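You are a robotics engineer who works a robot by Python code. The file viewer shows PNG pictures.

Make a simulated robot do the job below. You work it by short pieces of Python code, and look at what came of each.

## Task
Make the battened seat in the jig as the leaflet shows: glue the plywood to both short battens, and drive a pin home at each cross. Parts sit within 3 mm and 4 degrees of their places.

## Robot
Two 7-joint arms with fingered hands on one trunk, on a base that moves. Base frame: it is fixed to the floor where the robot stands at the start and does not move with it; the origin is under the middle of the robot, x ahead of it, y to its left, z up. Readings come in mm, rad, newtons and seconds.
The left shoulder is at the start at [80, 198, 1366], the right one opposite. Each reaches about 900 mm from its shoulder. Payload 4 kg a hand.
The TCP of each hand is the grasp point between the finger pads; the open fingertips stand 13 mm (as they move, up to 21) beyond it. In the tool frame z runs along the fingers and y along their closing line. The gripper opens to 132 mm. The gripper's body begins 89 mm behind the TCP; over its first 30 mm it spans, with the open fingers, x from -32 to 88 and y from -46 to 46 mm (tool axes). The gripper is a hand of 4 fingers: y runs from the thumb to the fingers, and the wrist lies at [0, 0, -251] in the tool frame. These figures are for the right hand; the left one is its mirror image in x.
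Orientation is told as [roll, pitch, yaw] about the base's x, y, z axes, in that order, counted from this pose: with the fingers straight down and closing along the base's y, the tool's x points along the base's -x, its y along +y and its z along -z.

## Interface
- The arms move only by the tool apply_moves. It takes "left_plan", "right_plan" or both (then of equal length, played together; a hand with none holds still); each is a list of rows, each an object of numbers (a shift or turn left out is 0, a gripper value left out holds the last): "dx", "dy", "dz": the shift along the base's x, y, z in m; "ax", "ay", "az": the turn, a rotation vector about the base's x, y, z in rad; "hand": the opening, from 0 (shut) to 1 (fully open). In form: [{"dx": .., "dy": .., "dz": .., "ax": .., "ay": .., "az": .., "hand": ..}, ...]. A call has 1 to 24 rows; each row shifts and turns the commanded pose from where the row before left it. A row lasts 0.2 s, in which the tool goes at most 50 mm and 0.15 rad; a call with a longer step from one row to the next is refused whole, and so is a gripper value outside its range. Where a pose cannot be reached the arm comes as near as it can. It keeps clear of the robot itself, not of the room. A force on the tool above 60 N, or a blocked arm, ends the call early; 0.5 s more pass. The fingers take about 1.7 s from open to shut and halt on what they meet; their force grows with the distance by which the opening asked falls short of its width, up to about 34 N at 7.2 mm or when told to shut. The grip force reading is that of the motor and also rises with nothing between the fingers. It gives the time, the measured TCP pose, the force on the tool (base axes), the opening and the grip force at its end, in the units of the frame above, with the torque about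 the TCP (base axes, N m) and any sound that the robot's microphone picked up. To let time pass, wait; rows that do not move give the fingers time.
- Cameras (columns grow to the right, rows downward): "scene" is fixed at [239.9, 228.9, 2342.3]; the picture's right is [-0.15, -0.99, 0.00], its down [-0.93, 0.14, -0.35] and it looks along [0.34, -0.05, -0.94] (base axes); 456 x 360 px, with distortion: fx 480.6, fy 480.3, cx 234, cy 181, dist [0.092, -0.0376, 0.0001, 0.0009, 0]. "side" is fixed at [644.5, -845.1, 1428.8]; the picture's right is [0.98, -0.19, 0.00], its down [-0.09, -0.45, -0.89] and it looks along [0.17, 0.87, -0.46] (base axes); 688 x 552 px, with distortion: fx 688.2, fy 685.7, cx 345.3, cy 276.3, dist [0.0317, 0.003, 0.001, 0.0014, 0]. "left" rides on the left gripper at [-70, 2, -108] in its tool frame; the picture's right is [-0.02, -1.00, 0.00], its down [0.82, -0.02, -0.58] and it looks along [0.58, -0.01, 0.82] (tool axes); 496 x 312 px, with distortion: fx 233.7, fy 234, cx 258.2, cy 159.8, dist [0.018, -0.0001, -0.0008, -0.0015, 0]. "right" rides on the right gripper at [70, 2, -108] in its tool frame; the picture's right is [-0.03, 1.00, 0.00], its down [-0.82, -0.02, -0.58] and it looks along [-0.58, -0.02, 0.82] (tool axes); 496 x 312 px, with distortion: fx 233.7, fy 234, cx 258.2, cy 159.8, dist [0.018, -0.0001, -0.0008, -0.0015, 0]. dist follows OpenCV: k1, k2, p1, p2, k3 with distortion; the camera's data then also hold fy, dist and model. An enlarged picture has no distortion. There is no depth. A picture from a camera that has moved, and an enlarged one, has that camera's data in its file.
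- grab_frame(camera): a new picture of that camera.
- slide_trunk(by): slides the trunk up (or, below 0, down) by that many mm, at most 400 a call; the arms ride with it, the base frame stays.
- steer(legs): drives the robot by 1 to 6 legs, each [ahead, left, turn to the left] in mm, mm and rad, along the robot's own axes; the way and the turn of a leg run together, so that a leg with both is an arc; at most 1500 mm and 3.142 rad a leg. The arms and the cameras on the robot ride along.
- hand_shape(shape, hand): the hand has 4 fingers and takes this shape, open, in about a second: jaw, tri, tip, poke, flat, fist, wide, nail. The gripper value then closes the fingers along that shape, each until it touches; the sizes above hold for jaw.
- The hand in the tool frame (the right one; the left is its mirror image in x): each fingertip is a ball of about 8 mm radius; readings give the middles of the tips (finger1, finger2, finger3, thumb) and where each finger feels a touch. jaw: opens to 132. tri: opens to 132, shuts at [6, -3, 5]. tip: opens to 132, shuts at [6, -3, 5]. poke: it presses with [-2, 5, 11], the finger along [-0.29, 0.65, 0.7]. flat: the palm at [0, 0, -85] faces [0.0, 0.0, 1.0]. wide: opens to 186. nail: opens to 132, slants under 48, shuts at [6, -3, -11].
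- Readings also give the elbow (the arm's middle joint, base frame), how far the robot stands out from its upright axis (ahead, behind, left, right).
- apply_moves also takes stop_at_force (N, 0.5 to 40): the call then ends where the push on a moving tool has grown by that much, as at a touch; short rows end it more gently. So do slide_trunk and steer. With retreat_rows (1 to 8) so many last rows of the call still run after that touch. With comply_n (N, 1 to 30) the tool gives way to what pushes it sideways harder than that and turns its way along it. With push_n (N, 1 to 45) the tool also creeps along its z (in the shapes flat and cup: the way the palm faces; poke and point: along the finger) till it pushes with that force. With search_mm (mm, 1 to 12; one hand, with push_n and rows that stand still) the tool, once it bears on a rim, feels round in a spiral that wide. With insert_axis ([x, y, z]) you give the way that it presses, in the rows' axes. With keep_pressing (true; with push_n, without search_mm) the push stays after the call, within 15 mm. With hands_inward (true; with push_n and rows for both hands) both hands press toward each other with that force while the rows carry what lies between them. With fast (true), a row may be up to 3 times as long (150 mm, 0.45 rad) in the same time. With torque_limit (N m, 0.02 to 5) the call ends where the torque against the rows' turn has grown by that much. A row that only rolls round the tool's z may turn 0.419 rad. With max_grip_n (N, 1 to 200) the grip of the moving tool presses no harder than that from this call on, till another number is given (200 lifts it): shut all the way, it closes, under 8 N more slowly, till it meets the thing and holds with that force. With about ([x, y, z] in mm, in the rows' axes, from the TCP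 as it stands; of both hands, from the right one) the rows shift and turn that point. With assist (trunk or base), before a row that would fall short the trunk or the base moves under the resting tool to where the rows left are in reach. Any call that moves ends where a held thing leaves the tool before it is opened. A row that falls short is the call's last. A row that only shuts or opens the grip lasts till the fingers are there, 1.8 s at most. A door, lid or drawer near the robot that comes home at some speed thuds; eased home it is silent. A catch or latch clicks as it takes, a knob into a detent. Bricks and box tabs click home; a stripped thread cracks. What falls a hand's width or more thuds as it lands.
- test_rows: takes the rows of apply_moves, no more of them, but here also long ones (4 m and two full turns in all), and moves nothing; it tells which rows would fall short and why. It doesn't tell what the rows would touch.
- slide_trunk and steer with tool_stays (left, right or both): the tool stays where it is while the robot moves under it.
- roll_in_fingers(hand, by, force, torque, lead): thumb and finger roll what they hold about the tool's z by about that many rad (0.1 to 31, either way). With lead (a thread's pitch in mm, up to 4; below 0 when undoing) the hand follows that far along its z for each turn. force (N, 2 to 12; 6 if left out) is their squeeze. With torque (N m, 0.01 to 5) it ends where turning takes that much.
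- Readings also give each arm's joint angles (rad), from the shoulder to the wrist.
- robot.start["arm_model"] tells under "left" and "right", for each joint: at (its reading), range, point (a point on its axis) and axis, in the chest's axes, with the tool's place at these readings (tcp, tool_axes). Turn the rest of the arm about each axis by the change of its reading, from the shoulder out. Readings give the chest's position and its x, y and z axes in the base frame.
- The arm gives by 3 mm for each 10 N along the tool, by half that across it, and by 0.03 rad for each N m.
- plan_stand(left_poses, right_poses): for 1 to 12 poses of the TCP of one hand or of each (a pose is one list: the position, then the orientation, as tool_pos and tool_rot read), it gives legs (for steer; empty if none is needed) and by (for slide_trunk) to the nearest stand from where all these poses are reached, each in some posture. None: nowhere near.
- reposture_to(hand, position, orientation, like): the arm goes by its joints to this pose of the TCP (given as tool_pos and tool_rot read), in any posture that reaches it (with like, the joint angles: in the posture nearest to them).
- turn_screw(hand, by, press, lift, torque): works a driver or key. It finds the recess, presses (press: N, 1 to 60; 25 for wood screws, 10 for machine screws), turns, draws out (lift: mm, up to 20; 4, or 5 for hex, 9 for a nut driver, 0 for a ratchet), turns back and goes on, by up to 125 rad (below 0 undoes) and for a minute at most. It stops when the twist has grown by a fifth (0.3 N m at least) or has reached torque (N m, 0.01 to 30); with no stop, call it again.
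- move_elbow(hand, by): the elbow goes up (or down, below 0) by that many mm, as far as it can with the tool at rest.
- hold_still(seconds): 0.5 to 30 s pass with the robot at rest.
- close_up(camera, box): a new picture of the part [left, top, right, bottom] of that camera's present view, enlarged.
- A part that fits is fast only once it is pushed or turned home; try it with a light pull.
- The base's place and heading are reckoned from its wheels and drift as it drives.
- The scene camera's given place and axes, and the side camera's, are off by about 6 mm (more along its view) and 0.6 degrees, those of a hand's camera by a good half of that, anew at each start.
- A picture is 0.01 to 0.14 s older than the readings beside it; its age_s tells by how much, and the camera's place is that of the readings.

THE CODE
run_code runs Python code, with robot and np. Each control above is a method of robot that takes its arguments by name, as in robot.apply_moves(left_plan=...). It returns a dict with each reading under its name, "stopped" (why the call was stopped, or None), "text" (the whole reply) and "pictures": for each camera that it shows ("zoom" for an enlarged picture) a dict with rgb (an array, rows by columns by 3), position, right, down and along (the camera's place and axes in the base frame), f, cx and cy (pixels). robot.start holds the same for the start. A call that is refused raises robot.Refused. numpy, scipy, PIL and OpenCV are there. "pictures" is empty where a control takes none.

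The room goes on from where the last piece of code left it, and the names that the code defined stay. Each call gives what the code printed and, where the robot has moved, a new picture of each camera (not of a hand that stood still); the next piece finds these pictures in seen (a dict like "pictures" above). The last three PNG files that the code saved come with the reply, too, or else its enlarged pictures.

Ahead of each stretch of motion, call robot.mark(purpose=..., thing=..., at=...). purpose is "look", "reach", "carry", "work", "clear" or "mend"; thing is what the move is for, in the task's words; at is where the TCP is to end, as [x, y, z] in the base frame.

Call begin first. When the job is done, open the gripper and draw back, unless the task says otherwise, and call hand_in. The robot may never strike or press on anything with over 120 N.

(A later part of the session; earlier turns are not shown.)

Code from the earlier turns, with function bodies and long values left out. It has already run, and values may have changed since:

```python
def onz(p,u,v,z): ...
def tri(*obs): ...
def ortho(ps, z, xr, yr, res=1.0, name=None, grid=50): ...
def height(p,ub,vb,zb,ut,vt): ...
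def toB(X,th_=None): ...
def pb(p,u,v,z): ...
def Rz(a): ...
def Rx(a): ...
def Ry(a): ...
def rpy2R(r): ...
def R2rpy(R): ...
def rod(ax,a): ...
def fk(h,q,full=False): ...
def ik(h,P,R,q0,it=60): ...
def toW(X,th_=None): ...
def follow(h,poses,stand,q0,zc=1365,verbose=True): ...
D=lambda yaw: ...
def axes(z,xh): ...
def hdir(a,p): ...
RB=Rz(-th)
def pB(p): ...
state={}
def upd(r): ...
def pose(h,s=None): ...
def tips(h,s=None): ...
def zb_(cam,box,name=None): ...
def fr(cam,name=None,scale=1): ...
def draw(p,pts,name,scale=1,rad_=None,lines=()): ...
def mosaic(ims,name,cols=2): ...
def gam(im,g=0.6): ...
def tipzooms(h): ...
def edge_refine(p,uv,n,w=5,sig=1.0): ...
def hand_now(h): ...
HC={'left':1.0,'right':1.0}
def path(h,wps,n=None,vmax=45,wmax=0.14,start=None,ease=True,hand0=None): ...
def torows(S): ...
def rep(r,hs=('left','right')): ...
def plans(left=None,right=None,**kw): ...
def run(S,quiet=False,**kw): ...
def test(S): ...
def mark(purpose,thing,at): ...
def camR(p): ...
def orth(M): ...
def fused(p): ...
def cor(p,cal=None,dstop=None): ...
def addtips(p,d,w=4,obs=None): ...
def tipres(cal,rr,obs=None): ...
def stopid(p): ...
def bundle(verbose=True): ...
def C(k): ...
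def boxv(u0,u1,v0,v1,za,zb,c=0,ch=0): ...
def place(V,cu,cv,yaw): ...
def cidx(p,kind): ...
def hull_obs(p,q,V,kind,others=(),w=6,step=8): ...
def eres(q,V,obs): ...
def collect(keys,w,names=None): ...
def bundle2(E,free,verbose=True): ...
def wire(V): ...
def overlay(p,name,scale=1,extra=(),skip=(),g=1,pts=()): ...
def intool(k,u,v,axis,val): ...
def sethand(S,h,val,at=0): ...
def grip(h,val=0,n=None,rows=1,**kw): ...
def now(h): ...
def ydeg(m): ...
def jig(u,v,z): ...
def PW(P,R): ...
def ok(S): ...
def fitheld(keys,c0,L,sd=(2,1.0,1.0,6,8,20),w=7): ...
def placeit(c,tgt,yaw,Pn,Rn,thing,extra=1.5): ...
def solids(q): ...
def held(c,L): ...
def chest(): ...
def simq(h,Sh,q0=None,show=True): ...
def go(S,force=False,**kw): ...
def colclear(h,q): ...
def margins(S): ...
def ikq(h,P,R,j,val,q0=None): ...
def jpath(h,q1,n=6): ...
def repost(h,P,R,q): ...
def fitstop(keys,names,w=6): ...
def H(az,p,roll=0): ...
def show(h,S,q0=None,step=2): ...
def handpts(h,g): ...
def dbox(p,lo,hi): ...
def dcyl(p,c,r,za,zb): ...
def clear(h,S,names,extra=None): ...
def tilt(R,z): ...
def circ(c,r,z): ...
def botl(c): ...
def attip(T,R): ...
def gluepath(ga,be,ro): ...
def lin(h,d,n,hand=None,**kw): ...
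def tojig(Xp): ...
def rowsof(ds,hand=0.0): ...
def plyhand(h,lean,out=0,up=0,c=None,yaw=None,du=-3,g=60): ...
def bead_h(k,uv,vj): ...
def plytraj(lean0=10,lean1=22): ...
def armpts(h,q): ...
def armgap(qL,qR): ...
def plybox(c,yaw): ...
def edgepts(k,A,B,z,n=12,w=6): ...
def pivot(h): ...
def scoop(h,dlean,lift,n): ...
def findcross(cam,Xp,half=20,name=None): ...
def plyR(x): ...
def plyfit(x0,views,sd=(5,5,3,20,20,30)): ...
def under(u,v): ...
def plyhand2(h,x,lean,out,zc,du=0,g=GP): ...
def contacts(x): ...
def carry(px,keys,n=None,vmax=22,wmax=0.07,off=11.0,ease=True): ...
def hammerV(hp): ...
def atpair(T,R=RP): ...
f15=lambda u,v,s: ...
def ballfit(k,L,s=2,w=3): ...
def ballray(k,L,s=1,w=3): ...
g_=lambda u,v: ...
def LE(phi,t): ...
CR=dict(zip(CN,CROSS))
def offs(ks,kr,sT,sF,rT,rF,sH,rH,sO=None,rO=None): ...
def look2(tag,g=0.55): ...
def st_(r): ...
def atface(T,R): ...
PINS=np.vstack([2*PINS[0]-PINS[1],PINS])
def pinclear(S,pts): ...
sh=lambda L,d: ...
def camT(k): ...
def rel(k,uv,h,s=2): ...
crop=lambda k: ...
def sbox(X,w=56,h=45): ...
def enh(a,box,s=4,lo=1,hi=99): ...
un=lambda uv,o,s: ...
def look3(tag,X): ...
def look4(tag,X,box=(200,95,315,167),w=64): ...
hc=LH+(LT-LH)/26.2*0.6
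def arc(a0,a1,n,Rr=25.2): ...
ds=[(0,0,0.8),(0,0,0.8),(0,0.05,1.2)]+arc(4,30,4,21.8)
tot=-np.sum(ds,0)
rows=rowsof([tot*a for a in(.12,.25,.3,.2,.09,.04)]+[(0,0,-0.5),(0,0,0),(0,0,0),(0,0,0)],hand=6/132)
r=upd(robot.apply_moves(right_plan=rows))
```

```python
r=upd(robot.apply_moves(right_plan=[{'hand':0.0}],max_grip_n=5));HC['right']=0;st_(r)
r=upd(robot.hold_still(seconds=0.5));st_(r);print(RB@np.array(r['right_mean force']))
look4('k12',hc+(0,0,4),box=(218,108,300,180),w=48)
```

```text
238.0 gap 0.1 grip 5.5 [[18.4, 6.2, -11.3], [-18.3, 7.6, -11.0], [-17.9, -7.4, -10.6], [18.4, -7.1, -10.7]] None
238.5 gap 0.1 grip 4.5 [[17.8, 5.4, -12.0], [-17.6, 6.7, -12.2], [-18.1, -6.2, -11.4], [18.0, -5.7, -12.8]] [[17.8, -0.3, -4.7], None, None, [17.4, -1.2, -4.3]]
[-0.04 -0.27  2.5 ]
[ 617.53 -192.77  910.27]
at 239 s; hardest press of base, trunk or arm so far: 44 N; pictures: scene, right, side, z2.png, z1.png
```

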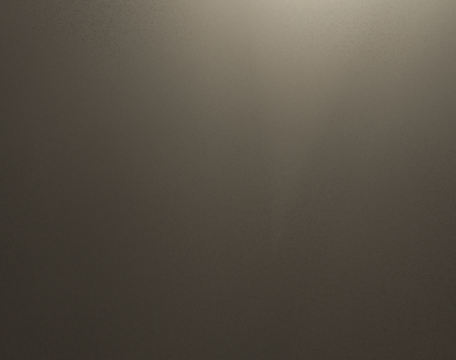

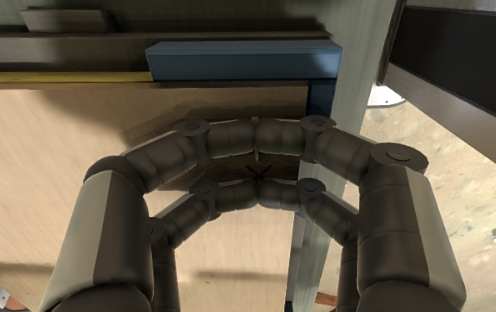

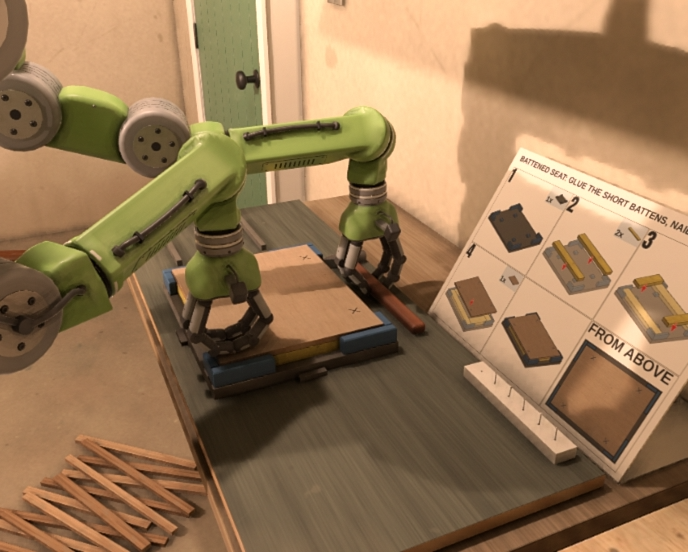

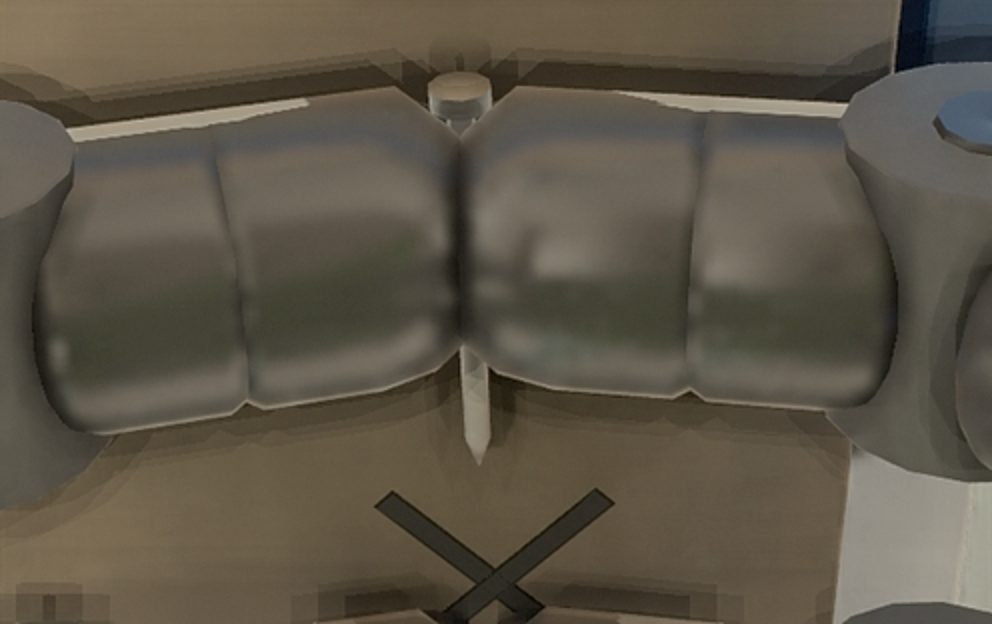

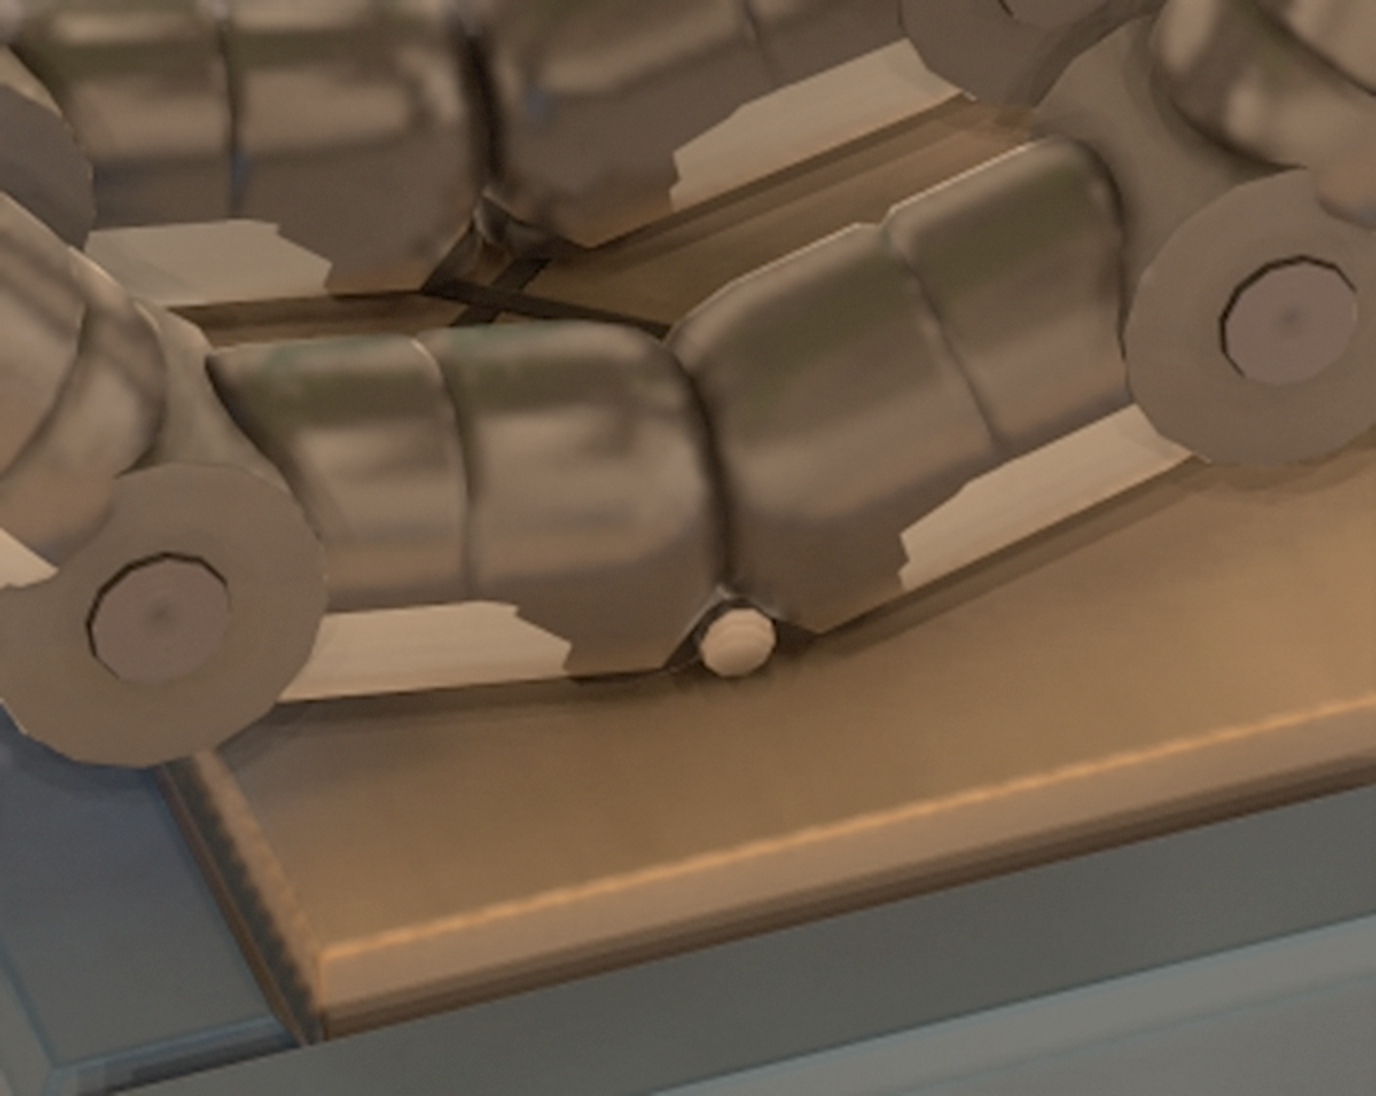

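```python
mark('mend','pin',now('right')[0]+(0,3,12))
ds=[(0,0,1.0),(0,0,1.0),(0,0.05,1.2)]+arc(4,25,3,21.5)
r=upd(robot.apply_moves(right_plan=rowsof(ds,hand=None)));st_(r)
look4('k13',hc+(0,8,8),box=(218,108,300,180),w=48)
```

```text
240.0 gap 0.1 grip 4.7 [[17.8, 5.4, -12.0], [-17.6, 6.7, -12.2], [-18.1, -6.2, -11.4], [18.0, -5.7, -12.8]] [[17.3, 0.3, -5.4], None, None, [19.5, -1.4, -4.9]]
[ 616.8  -190.97  920.01]
at 240 s; hardest press of base, trunk or arm so far: 44 N; pictures: scene, right, side, z2.png, z1.png
```

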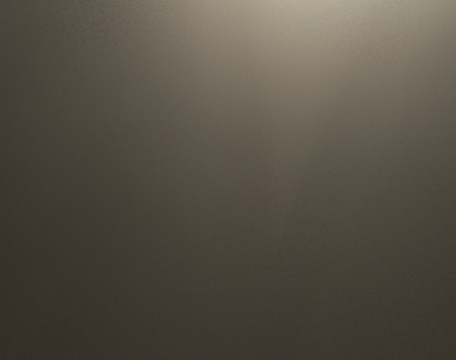

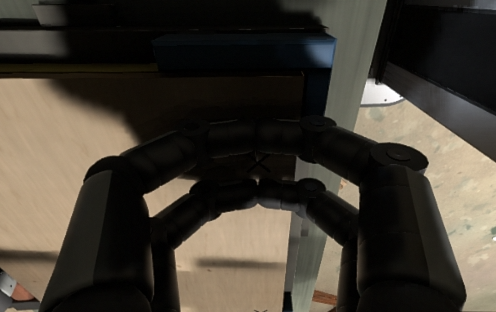

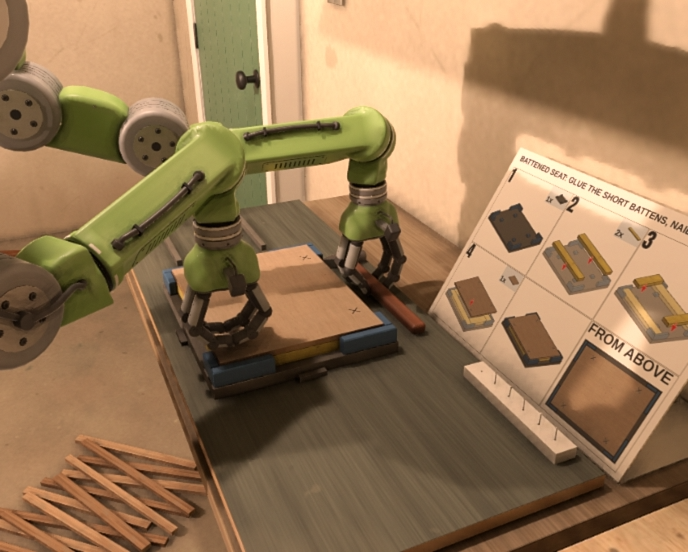

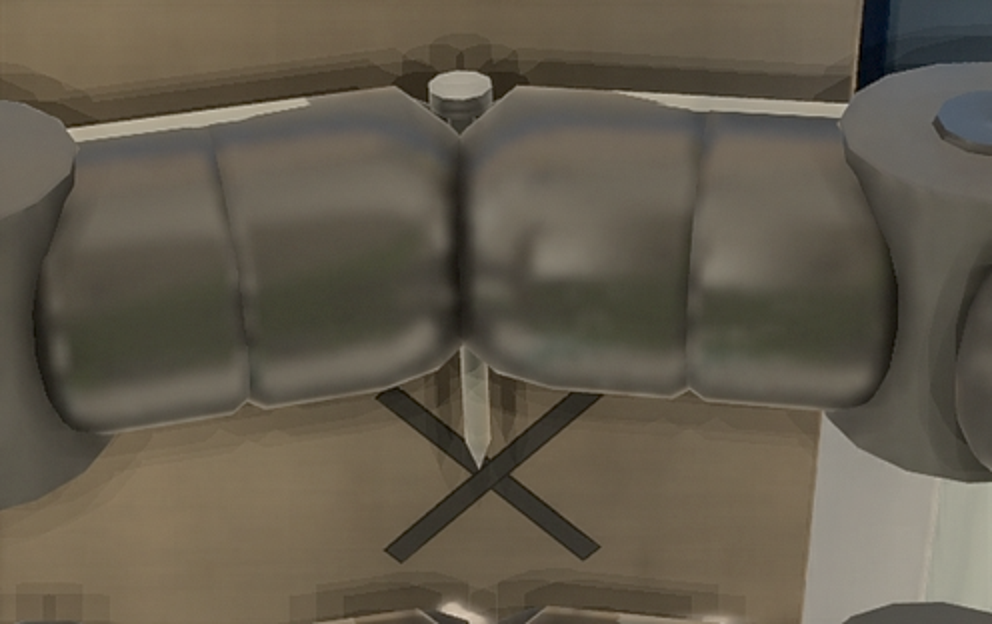

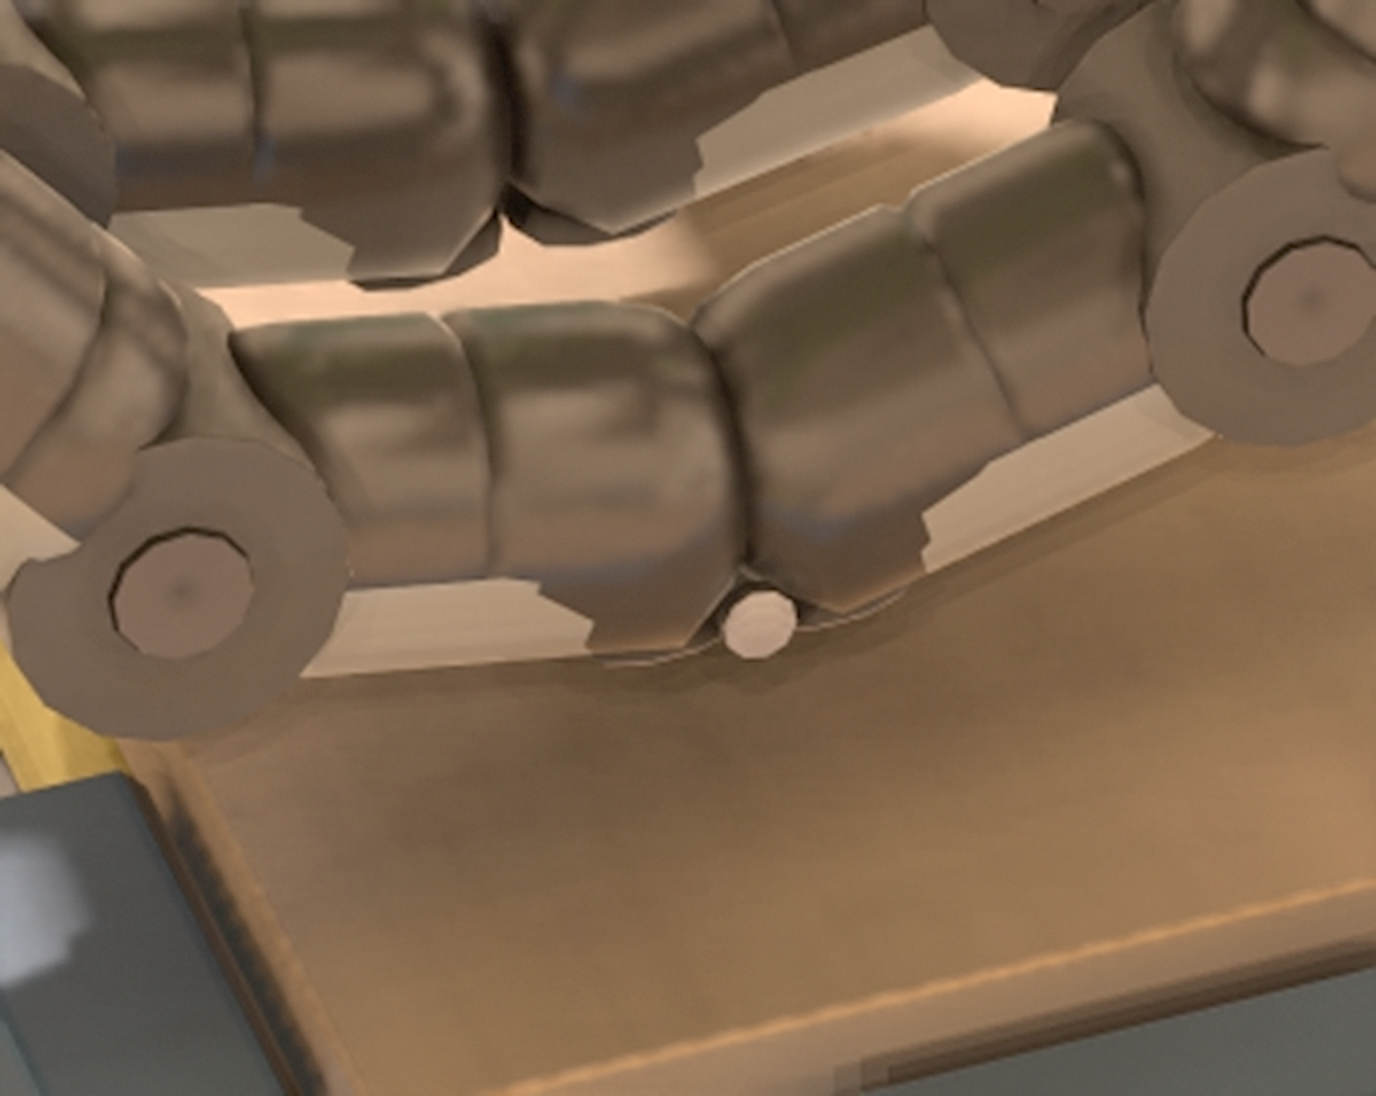

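```python
r=upd(robot.apply_moves(right_plan=[{'hand':0.0}],max_grip_n=3));st_(r)
r=upd(robot.hold_still(seconds=0.6));st_(r)
look4('k14',hc+(0,8,8),box=(218,108,300,180),w=48)
```

```text
240.7 gap 0.1 grip 3.5 [[17.8, 5.4, -12.0], [-17.7, 6.3, -11.5], [-18.3, -6.5, -10.9], [17.3, -6.1, -10.8]] [[17.9, 0.2, -5.2], None, None, [19.2, -1.5, -4.5]]
241.3 gap 0.1 grip 2.8 [[17.8, 5.4, -12.0], [-17.7, 6.3, -11.5], [-18.3, -6.5, -10.9], [17.3, -6.1, -10.8]] [[17.3, -0.2, -4.9], None, None, [19.3, -1.4, -4.5]]
[ 616.64 -190.93  919.81]
at 241 s; hardest press of base, trunk or arm so far: 44 N; pictures: scene, side, z2.png, z1.png
```

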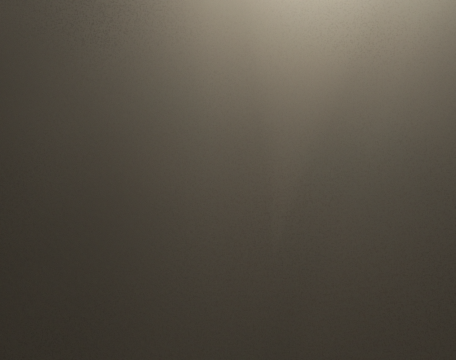

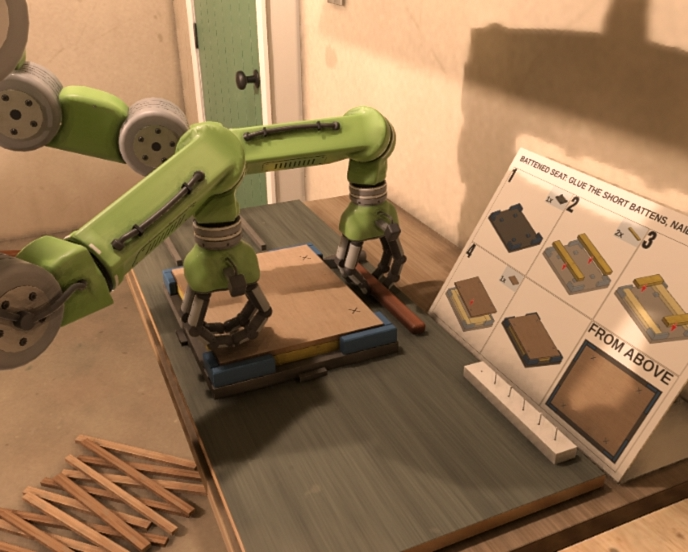

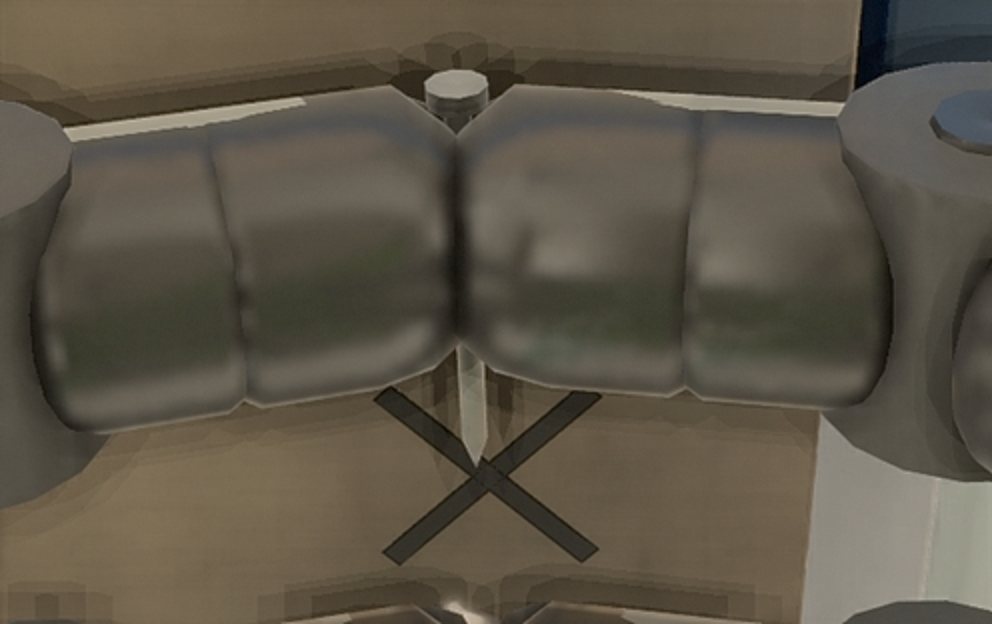

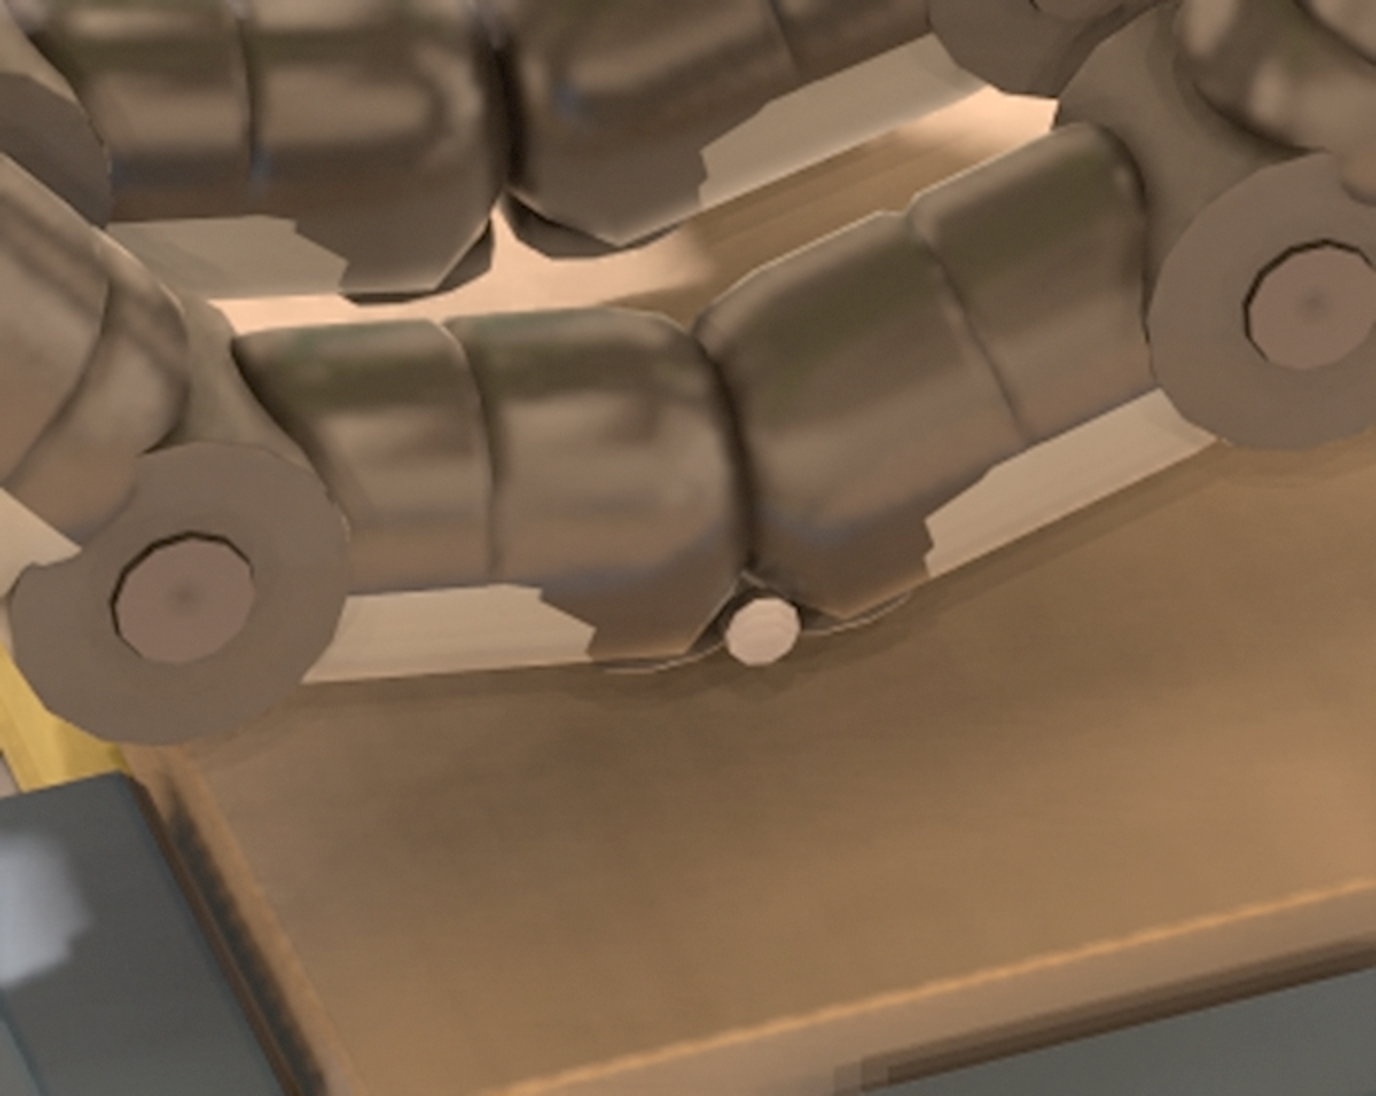

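```python
r=upd(robot.apply_moves(right_plan=[{'hand':0.0}],max_grip_n=1.6));st_(r)
r=upd(robot.hold_still(seconds=0.6));st_(r)
look4('k15',hc+(0,8,8),box=(218,108,300,180),w=48)
```

```text
241.7 gap 0.1 grip 1.5 [[18.2, 5.0, -11.4], [-17.7, 6.3, -11.5], [-18.3, -6.5, -10.9], [17.3, -6.1, -10.8]] [[17.7, 0.3, -4.2], None, None, [18.9, -0.7, -4.7]]
242.3 gap 0.1 grip 2.1 [[18.4, 6.1, -12.3], [-17.7, 6.3, -11.5], [-18.3, -6.5, -10.9], [17.4, -4.8, -11.0]] [[18.8, -0.1, -4.8], None, None, [18.5, -0.3, -4.9]]
[ 616.64 -190.93  919.76]
at 242 s; hardest press of base, trunk or arm so far: 44 N; pictures: scene, side, z2.png, z1.png
```

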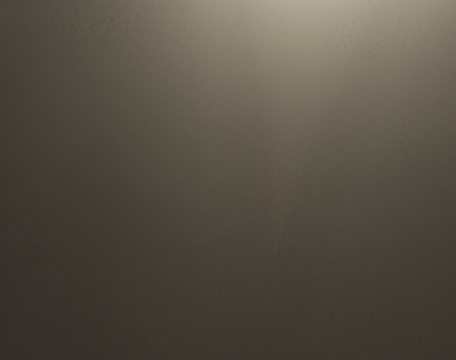

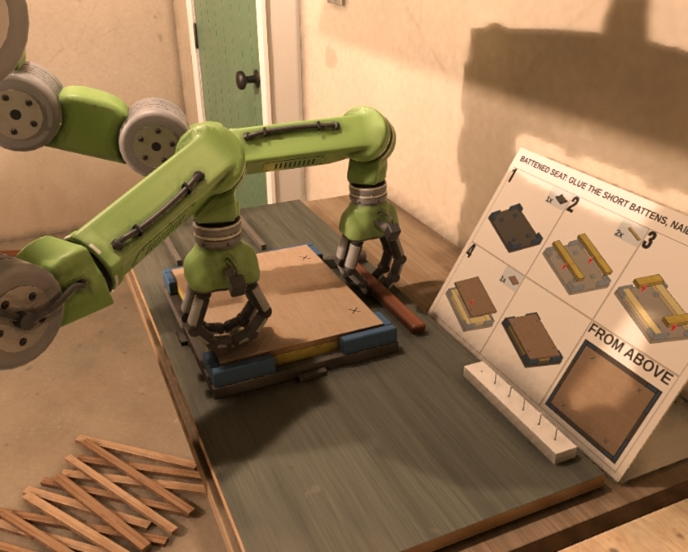

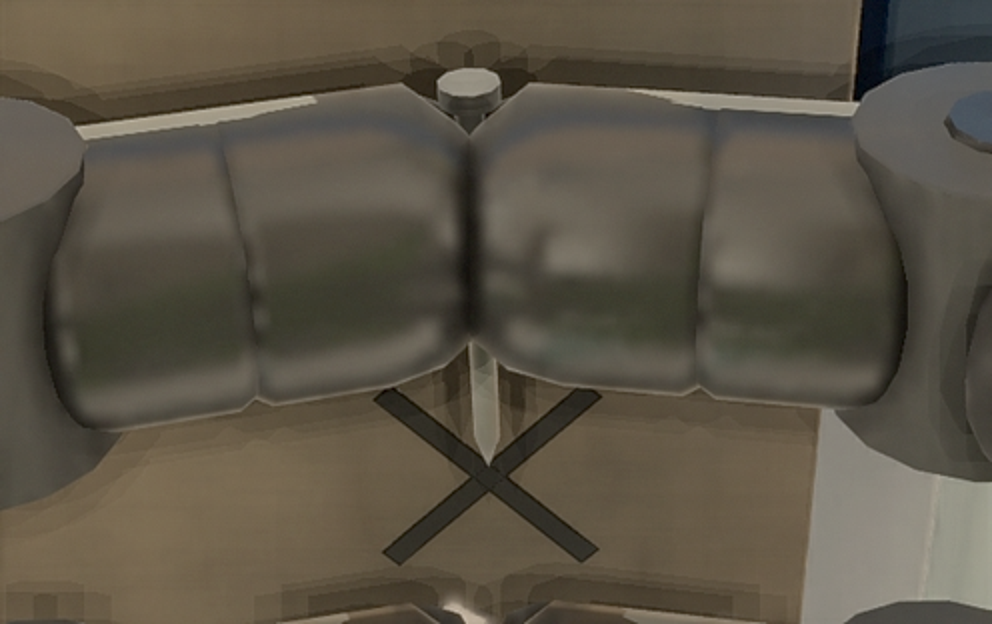

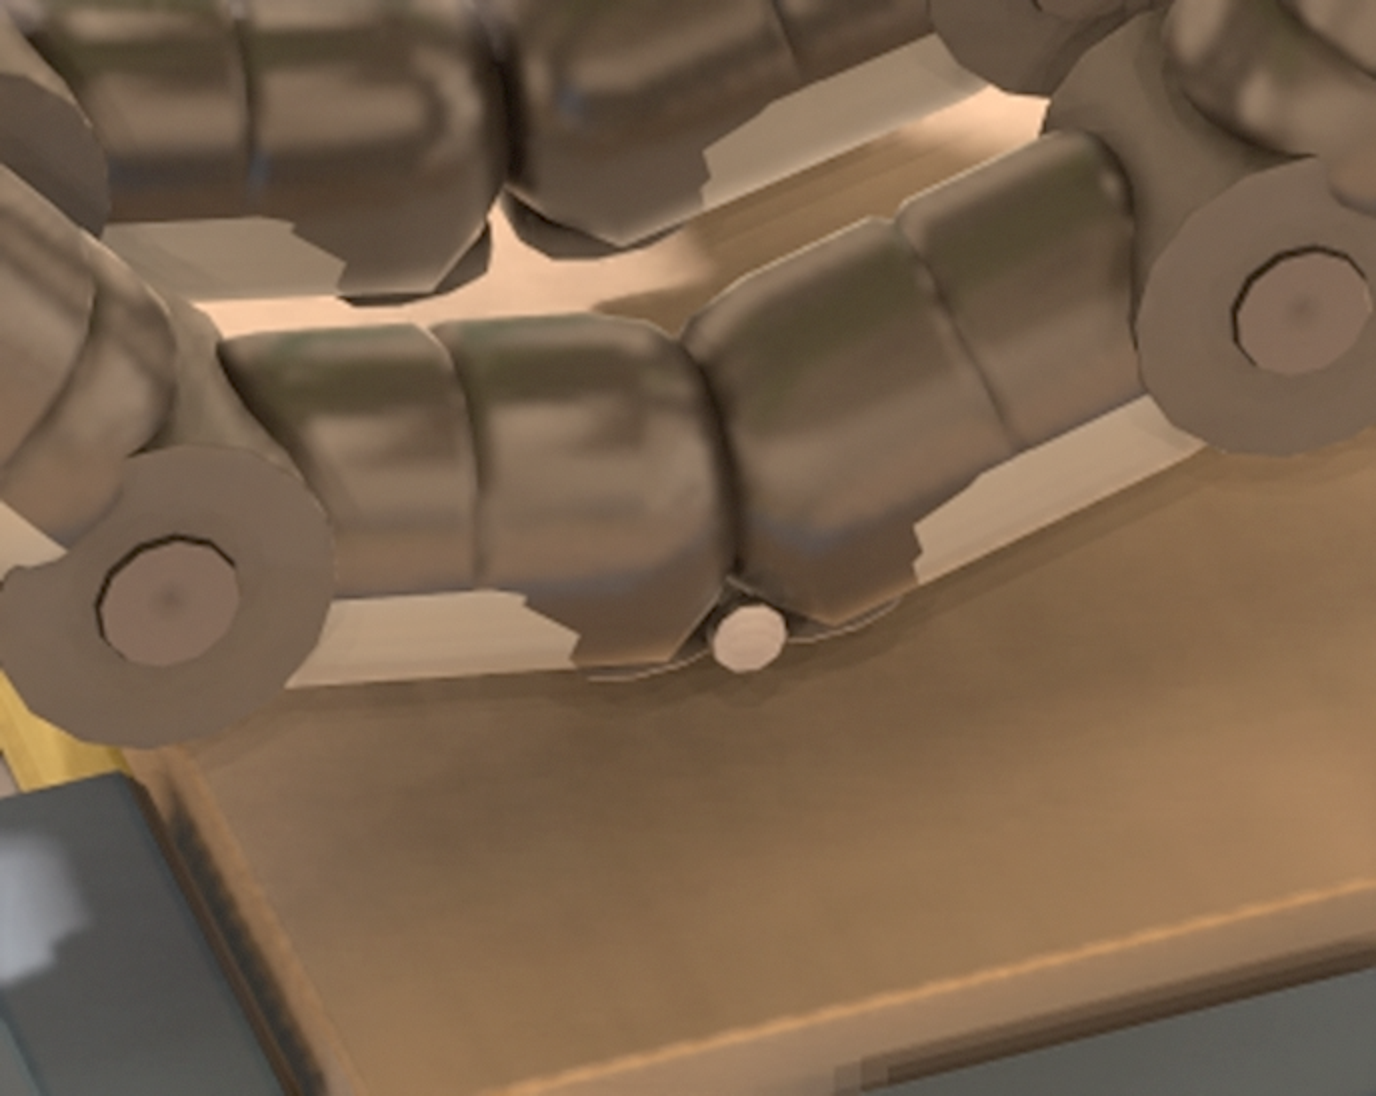

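```python
RPAIR=np.array([-18.0,0,-4.3])   # pin axis in the rear pair's cage, nail shape
def EP(a,p=0): return LE(a,-(90-p))
def atpin(T,R,l=21.5): return (np.array(T,float)-R@(RPAIR+(-l,0,0)),R)   # T: the point of the pin
print(np.round(EP(0),2))
st=now('right');Cp,Cr=chest()
def evalp(S,q0=None):
    Q=simq('right',S,q0,show=False);p,rr=fk('right',Q[-1])[:2];e=np.linalg.norm(Cr@p+Cp-S[-1][0])
    return Q,'%s err %.1f col %d maxj %s j2 %.2f j3 %.2f..%.2f j4 %.2f'%(np.round(Q[-1],2).tolist(),e,min(colclear('right',x) for x in Q),np.round(np.abs(Q[:,4:]).max(0),2).tolist(),Q[:,1].min(),Q[:,2].min(),Q[:,2].max(),Q[:,3].max())
QE={}
for n,As in(('NR',(0,30,60,90)),('FR',(30,60,90)),('NL',(0,20,45)),('FL',(20,45,70))):
    for a in As:
        T=atpin(CR[n],EP(a,4))
        S=path('right',[(st[0]+(10,-20,70),LE(-70,-10),None),((660,-230,1010),LE(a/2-15,-50),None),(T[0]+(0,0,30),T[1],None),(T[0],T[1],None)],start=st)
        Q,t=evalp(S);QE[n,a]=Q[-1];print(n,a,t,'gapL',round(armgap(np.array(state['left_joint angles']),Q[-1])))
T=atpin(PINS[1]+(0,0,-10),EP(0,4));S=path('right',[(st[0]+(10,-20,70),LE(-70,-10),None),((700,-280,1010),LE(-15,-50),None),(T[0]+(-20,0,30),T[1],None),(T[0],T[1],None)],start=st);print('block',evalp(S)[1])
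```

```text
[[ 0.  0.  1.]
 [ 0. -1.  0.]
 [ 1.  0. -0.]]
NR 0 [-1.56, -0.91, 0.85, 1.32, 1.04, 1.87, -0.29] err 0.2 col 87 maxj [2.27, 2.56, 0.93] j2 -1.15 j3 0.85..1.66 j4 1.73 gapL 161
NR 30 [-0.98, -0.86, 0.14, 1.93, 0.9, 0.61, 0.45] err 0.0 col 87 maxj [2.27, 2.54, 1.07] j2 -1.15 j3 0.14..1.66 j4 2.11 gapL 191
NR 60 [0.29, -0.86, 0.5, 1.65, 2.04, -1.58, 0.19] err 0.2 col -25 maxj [2.86, 2.54, 1.73] j2 -1.15 j3 -0.08..1.66 j4 2.57 gapL 213
NR 90 [0.28, -0.5, 0.53, 1.38, 2.3, -2.31, 0.66] err 0.1 col -2 maxj [2.86, 2.54, 2.12] j2 -1.15 j3 -0.01..1.66 j4 2.57 gapL 222
FR 30 [-0.21, -0.54, 0.49, 1.46, 1.95, -0.37, -0.23] err 0.1 col 45 maxj [2.72, 2.54, 1.33] j2 -1.15 j3 0.49..1.66 j4 2.02 gapL 140
FR 60 [0.12, 0.18, -0.45, 1.75, 1.92, -1.38, 0.32] err 0.1 col 74 maxj [2.86, 2.54, 1.83] j2 -1.15 j3 -0.45..1.66 j4 2.57 gapL 145
FR 90 [-0.24, 0.34, -0.24, 2.39, 2.86, 2.41, -3.0] err 159.5 col 67 maxj [2.86, 2.54, 3.0] j2 -1.15 j3 -0.24..1.66 j4 2.57 gapL 46
NL 0 [-1.56, -0.2, 0.78, 0.73, 1.04, 1.87, -0.33] err 0.1 col 87 maxj [2.27, 2.55, 0.92] j2 -1.15 j3 0.78..1.66 j4 1.71 gapL 96
NL 20 [-1.5, -0.44, 0.64, 1.19, 1.18, 1.36, -0.22] err 0.2 col 87 maxj [2.27, 2.55, 1.02] j2 -1.15 j3 0.64..1.66 j4 1.93 gapL 93
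NL 45 [-1.21, -0.47, 0.22, 1.68, 1.31, 0.5, 0.05] err 0.1 col 87 maxj [2.27, 2.54, 1.21] j2 -1.15 j3 0.22..1.66 j4 2.14 gapL 93
FL 20 [-0.93, -0.11, 0.39, 1.14, 1.3, 0.68, -0.01] err 0.1 col 87 maxj [2.27, 2.55, 1.01] j2 -1.15 j3 0.39..1.66 j4 1.92 gapL 79
FL 45 [-0.63, -0.45, 1.22, 0.4, 2.81, -0.42, -1.07] err 0.1 col 87 maxj [2.86, 2.54, 1.36] j2 -1.15 j3 0.69..1.66 j4 2.11 gapL 54
FL 70 [-0.38, 0.39, -0.45, 1.51, 1.85, -0.98, 0.16] err 0.1 col 75 maxj [2.86, 2.54, 1.92] j2 -1.15 j3 -0.45..1.66 j4 2.57 gapL 21
block [0.12, -0.42, 0.83, 0.78, 2.86, -0.38, -1.13] err 0.2 col -4 maxj [2.86, 2.56, 1.31] j2 -1.15 j3 0.83..1.66 j4 1.82
at 242 s; hardest press of base, trunk or arm so far: 44 N; pictures: none, as the robot has not moved
```

```python
P0=now('right')[0];print(P0);mark('mend','pin',P0+(0,-38,-8))
r=upd(robot.apply_moves(right_plan=rowsof([(0.2,0,-2.5),(0.2,0,-3.5),(0.1,0,-2.0),(0,0,-0.8)],hand=None)+[{'hand':7/132}]));HC['right']=7/132;st_(r);print(now('right')[0],r['right_contact_force'])
r=upd(robot.apply_moves(right_plan=rowsof([(0,-1,2.0),(0,-7,0.6),(0,-11,0),(0,-10,0),(0,-5,0),(0,-1.6,-0.6)],hand=None)));st_(r)
look4('k16',hc+(0,2,4),box=(228,160,290,212),w=56)
```

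```text
[ 616.64 -190.93  919.76]
244.3 gap 5.8 grip 0.1 [[17.3, 11.2, -10.5], [-17.7, 11.6, -11.5], [-18.0, -10.4, -10.4], [18.0, -10.1, -10.9]] None
[ 617.37 -191.27  911.36] [-0.7, 0.0, 0.5]
245.8 gap 6.9 grip 0.0 [[17.3, 11.2, -10.5], [-17.7, 11.6, -11.5], [-18.0, -10.4, -10.4], [18.3, -11.3, -11.1]] None
[ 617.21 -225.79  913.4 ]
at 246 s; hardest press of base, trunk or arm so far: 44 N; pictures: scene, right, side, z2.png, z1.png
```

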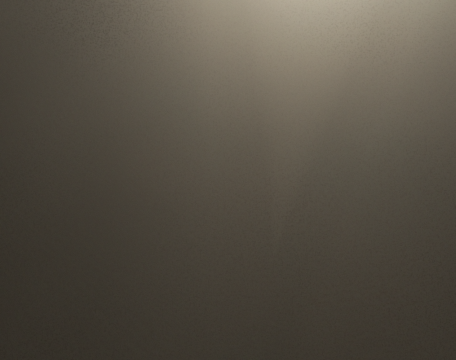

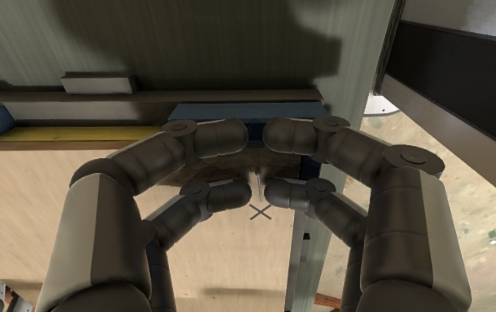

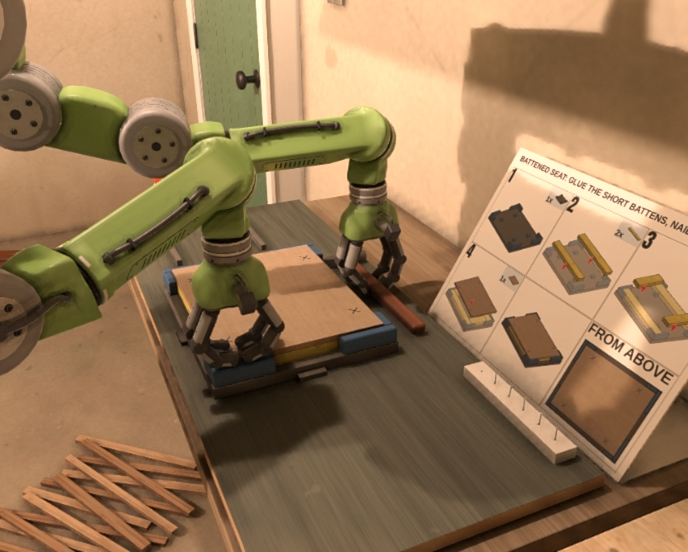

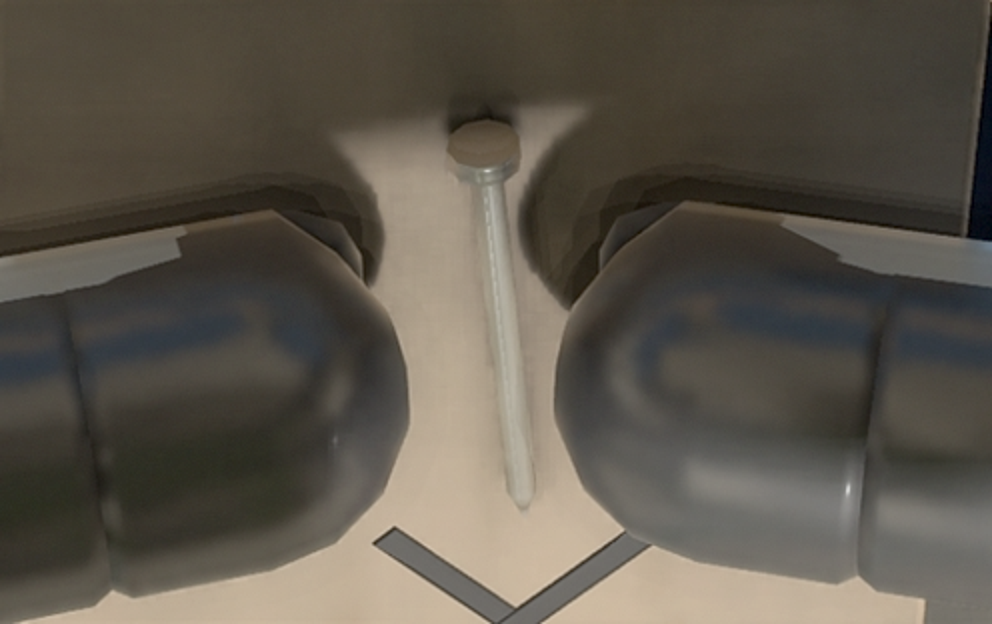

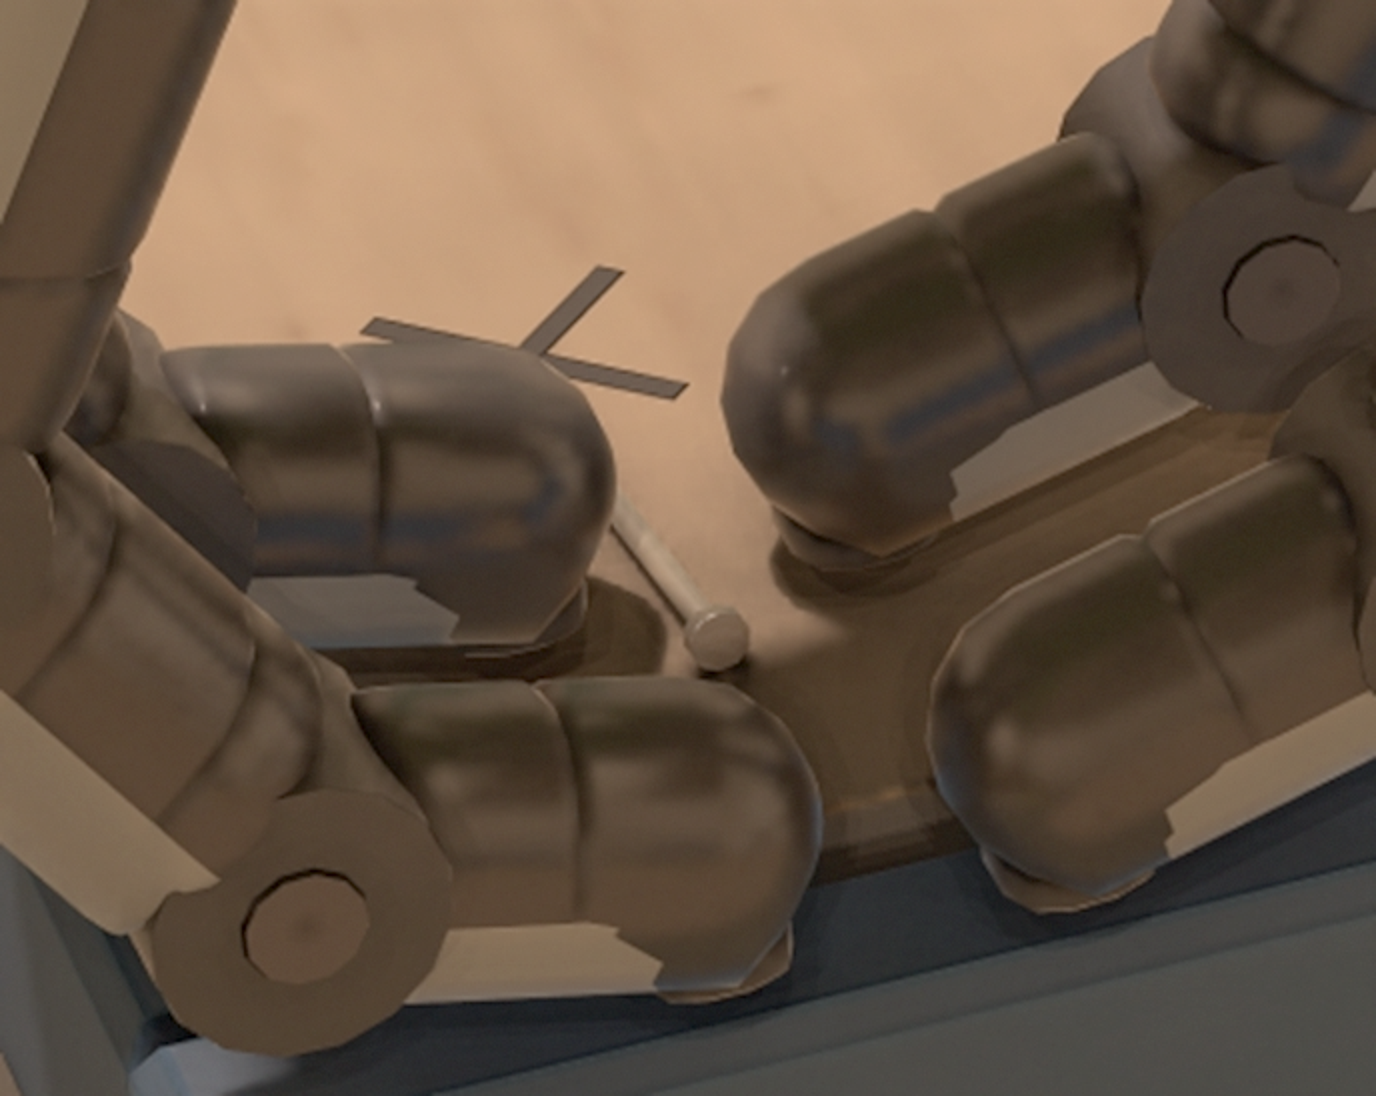

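```python
print(tri((C('sk16'),*f15(718,640,2)),(C('Rk16'),*f15(484,144,2))))
r=upd(robot.apply_moves(right_plan=rowsof([(-0.3,-1.2,-1.0),(0,-0.4,-1.4),(0,0,-0.8),(0,0,0),(0,0,0),(0,0,0)],hand=None)));st_(r);print(RB@np.array(r['right_mean force']),now('right')[0])
r=upd(robot.apply_moves(right_plan=[{'hand':0.0}],max_grip_n=6));HC['right']=0;st_(r)
r=upd(robot.hold_still(seconds=0.6));st_(r);print(RB@np.array(r['right_mean force']))
look4('k17',hc+(0,2,4),box=(228,160,290,212),w=56)
```

```text
(array([ 617.44, -215.14,  914.24]), [0.6, 0.6])
247.4 gap 7.2 grip 0.0 [[17.3, 11.2, -10.5], [-17.7, 11.6, -11.5], [-18.0, -10.4, -10.4], [18.3, -11.3, -11.1]] [None, [-18.7, 11.1, -3.6], [-18.0, -10.6, -2.9], None]
[0.25 0.47 2.31] [ 617.35 -228.37  911.61]
248.3 gap 0.0 grip 5.5 [[17.8, 7.5, -12.1], [-17.6, 5.8, -11.6], [-18.5, -5.9, -11.3], [18.0, -6.3, -12.7]] [None, [-18.6, 0.5, -5.3], None, None]
249.0 gap 0.0 grip 4.9 [[17.8, 7.5, -12.1], [-17.6, 5.8, -11.6], [-18.5, -5.9, -11.3], [18.0, -6.3, -12.7]] [None, [-19.6, 1.4, -5.1], None, None]
[-0.06 -0.6   1.65]
[ 616.74 -228.1   910.39]
at 249 s; hardest press of base, trunk or arm so far: 44 N; pictures: scene, right, side, z2.png, z1.png
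```

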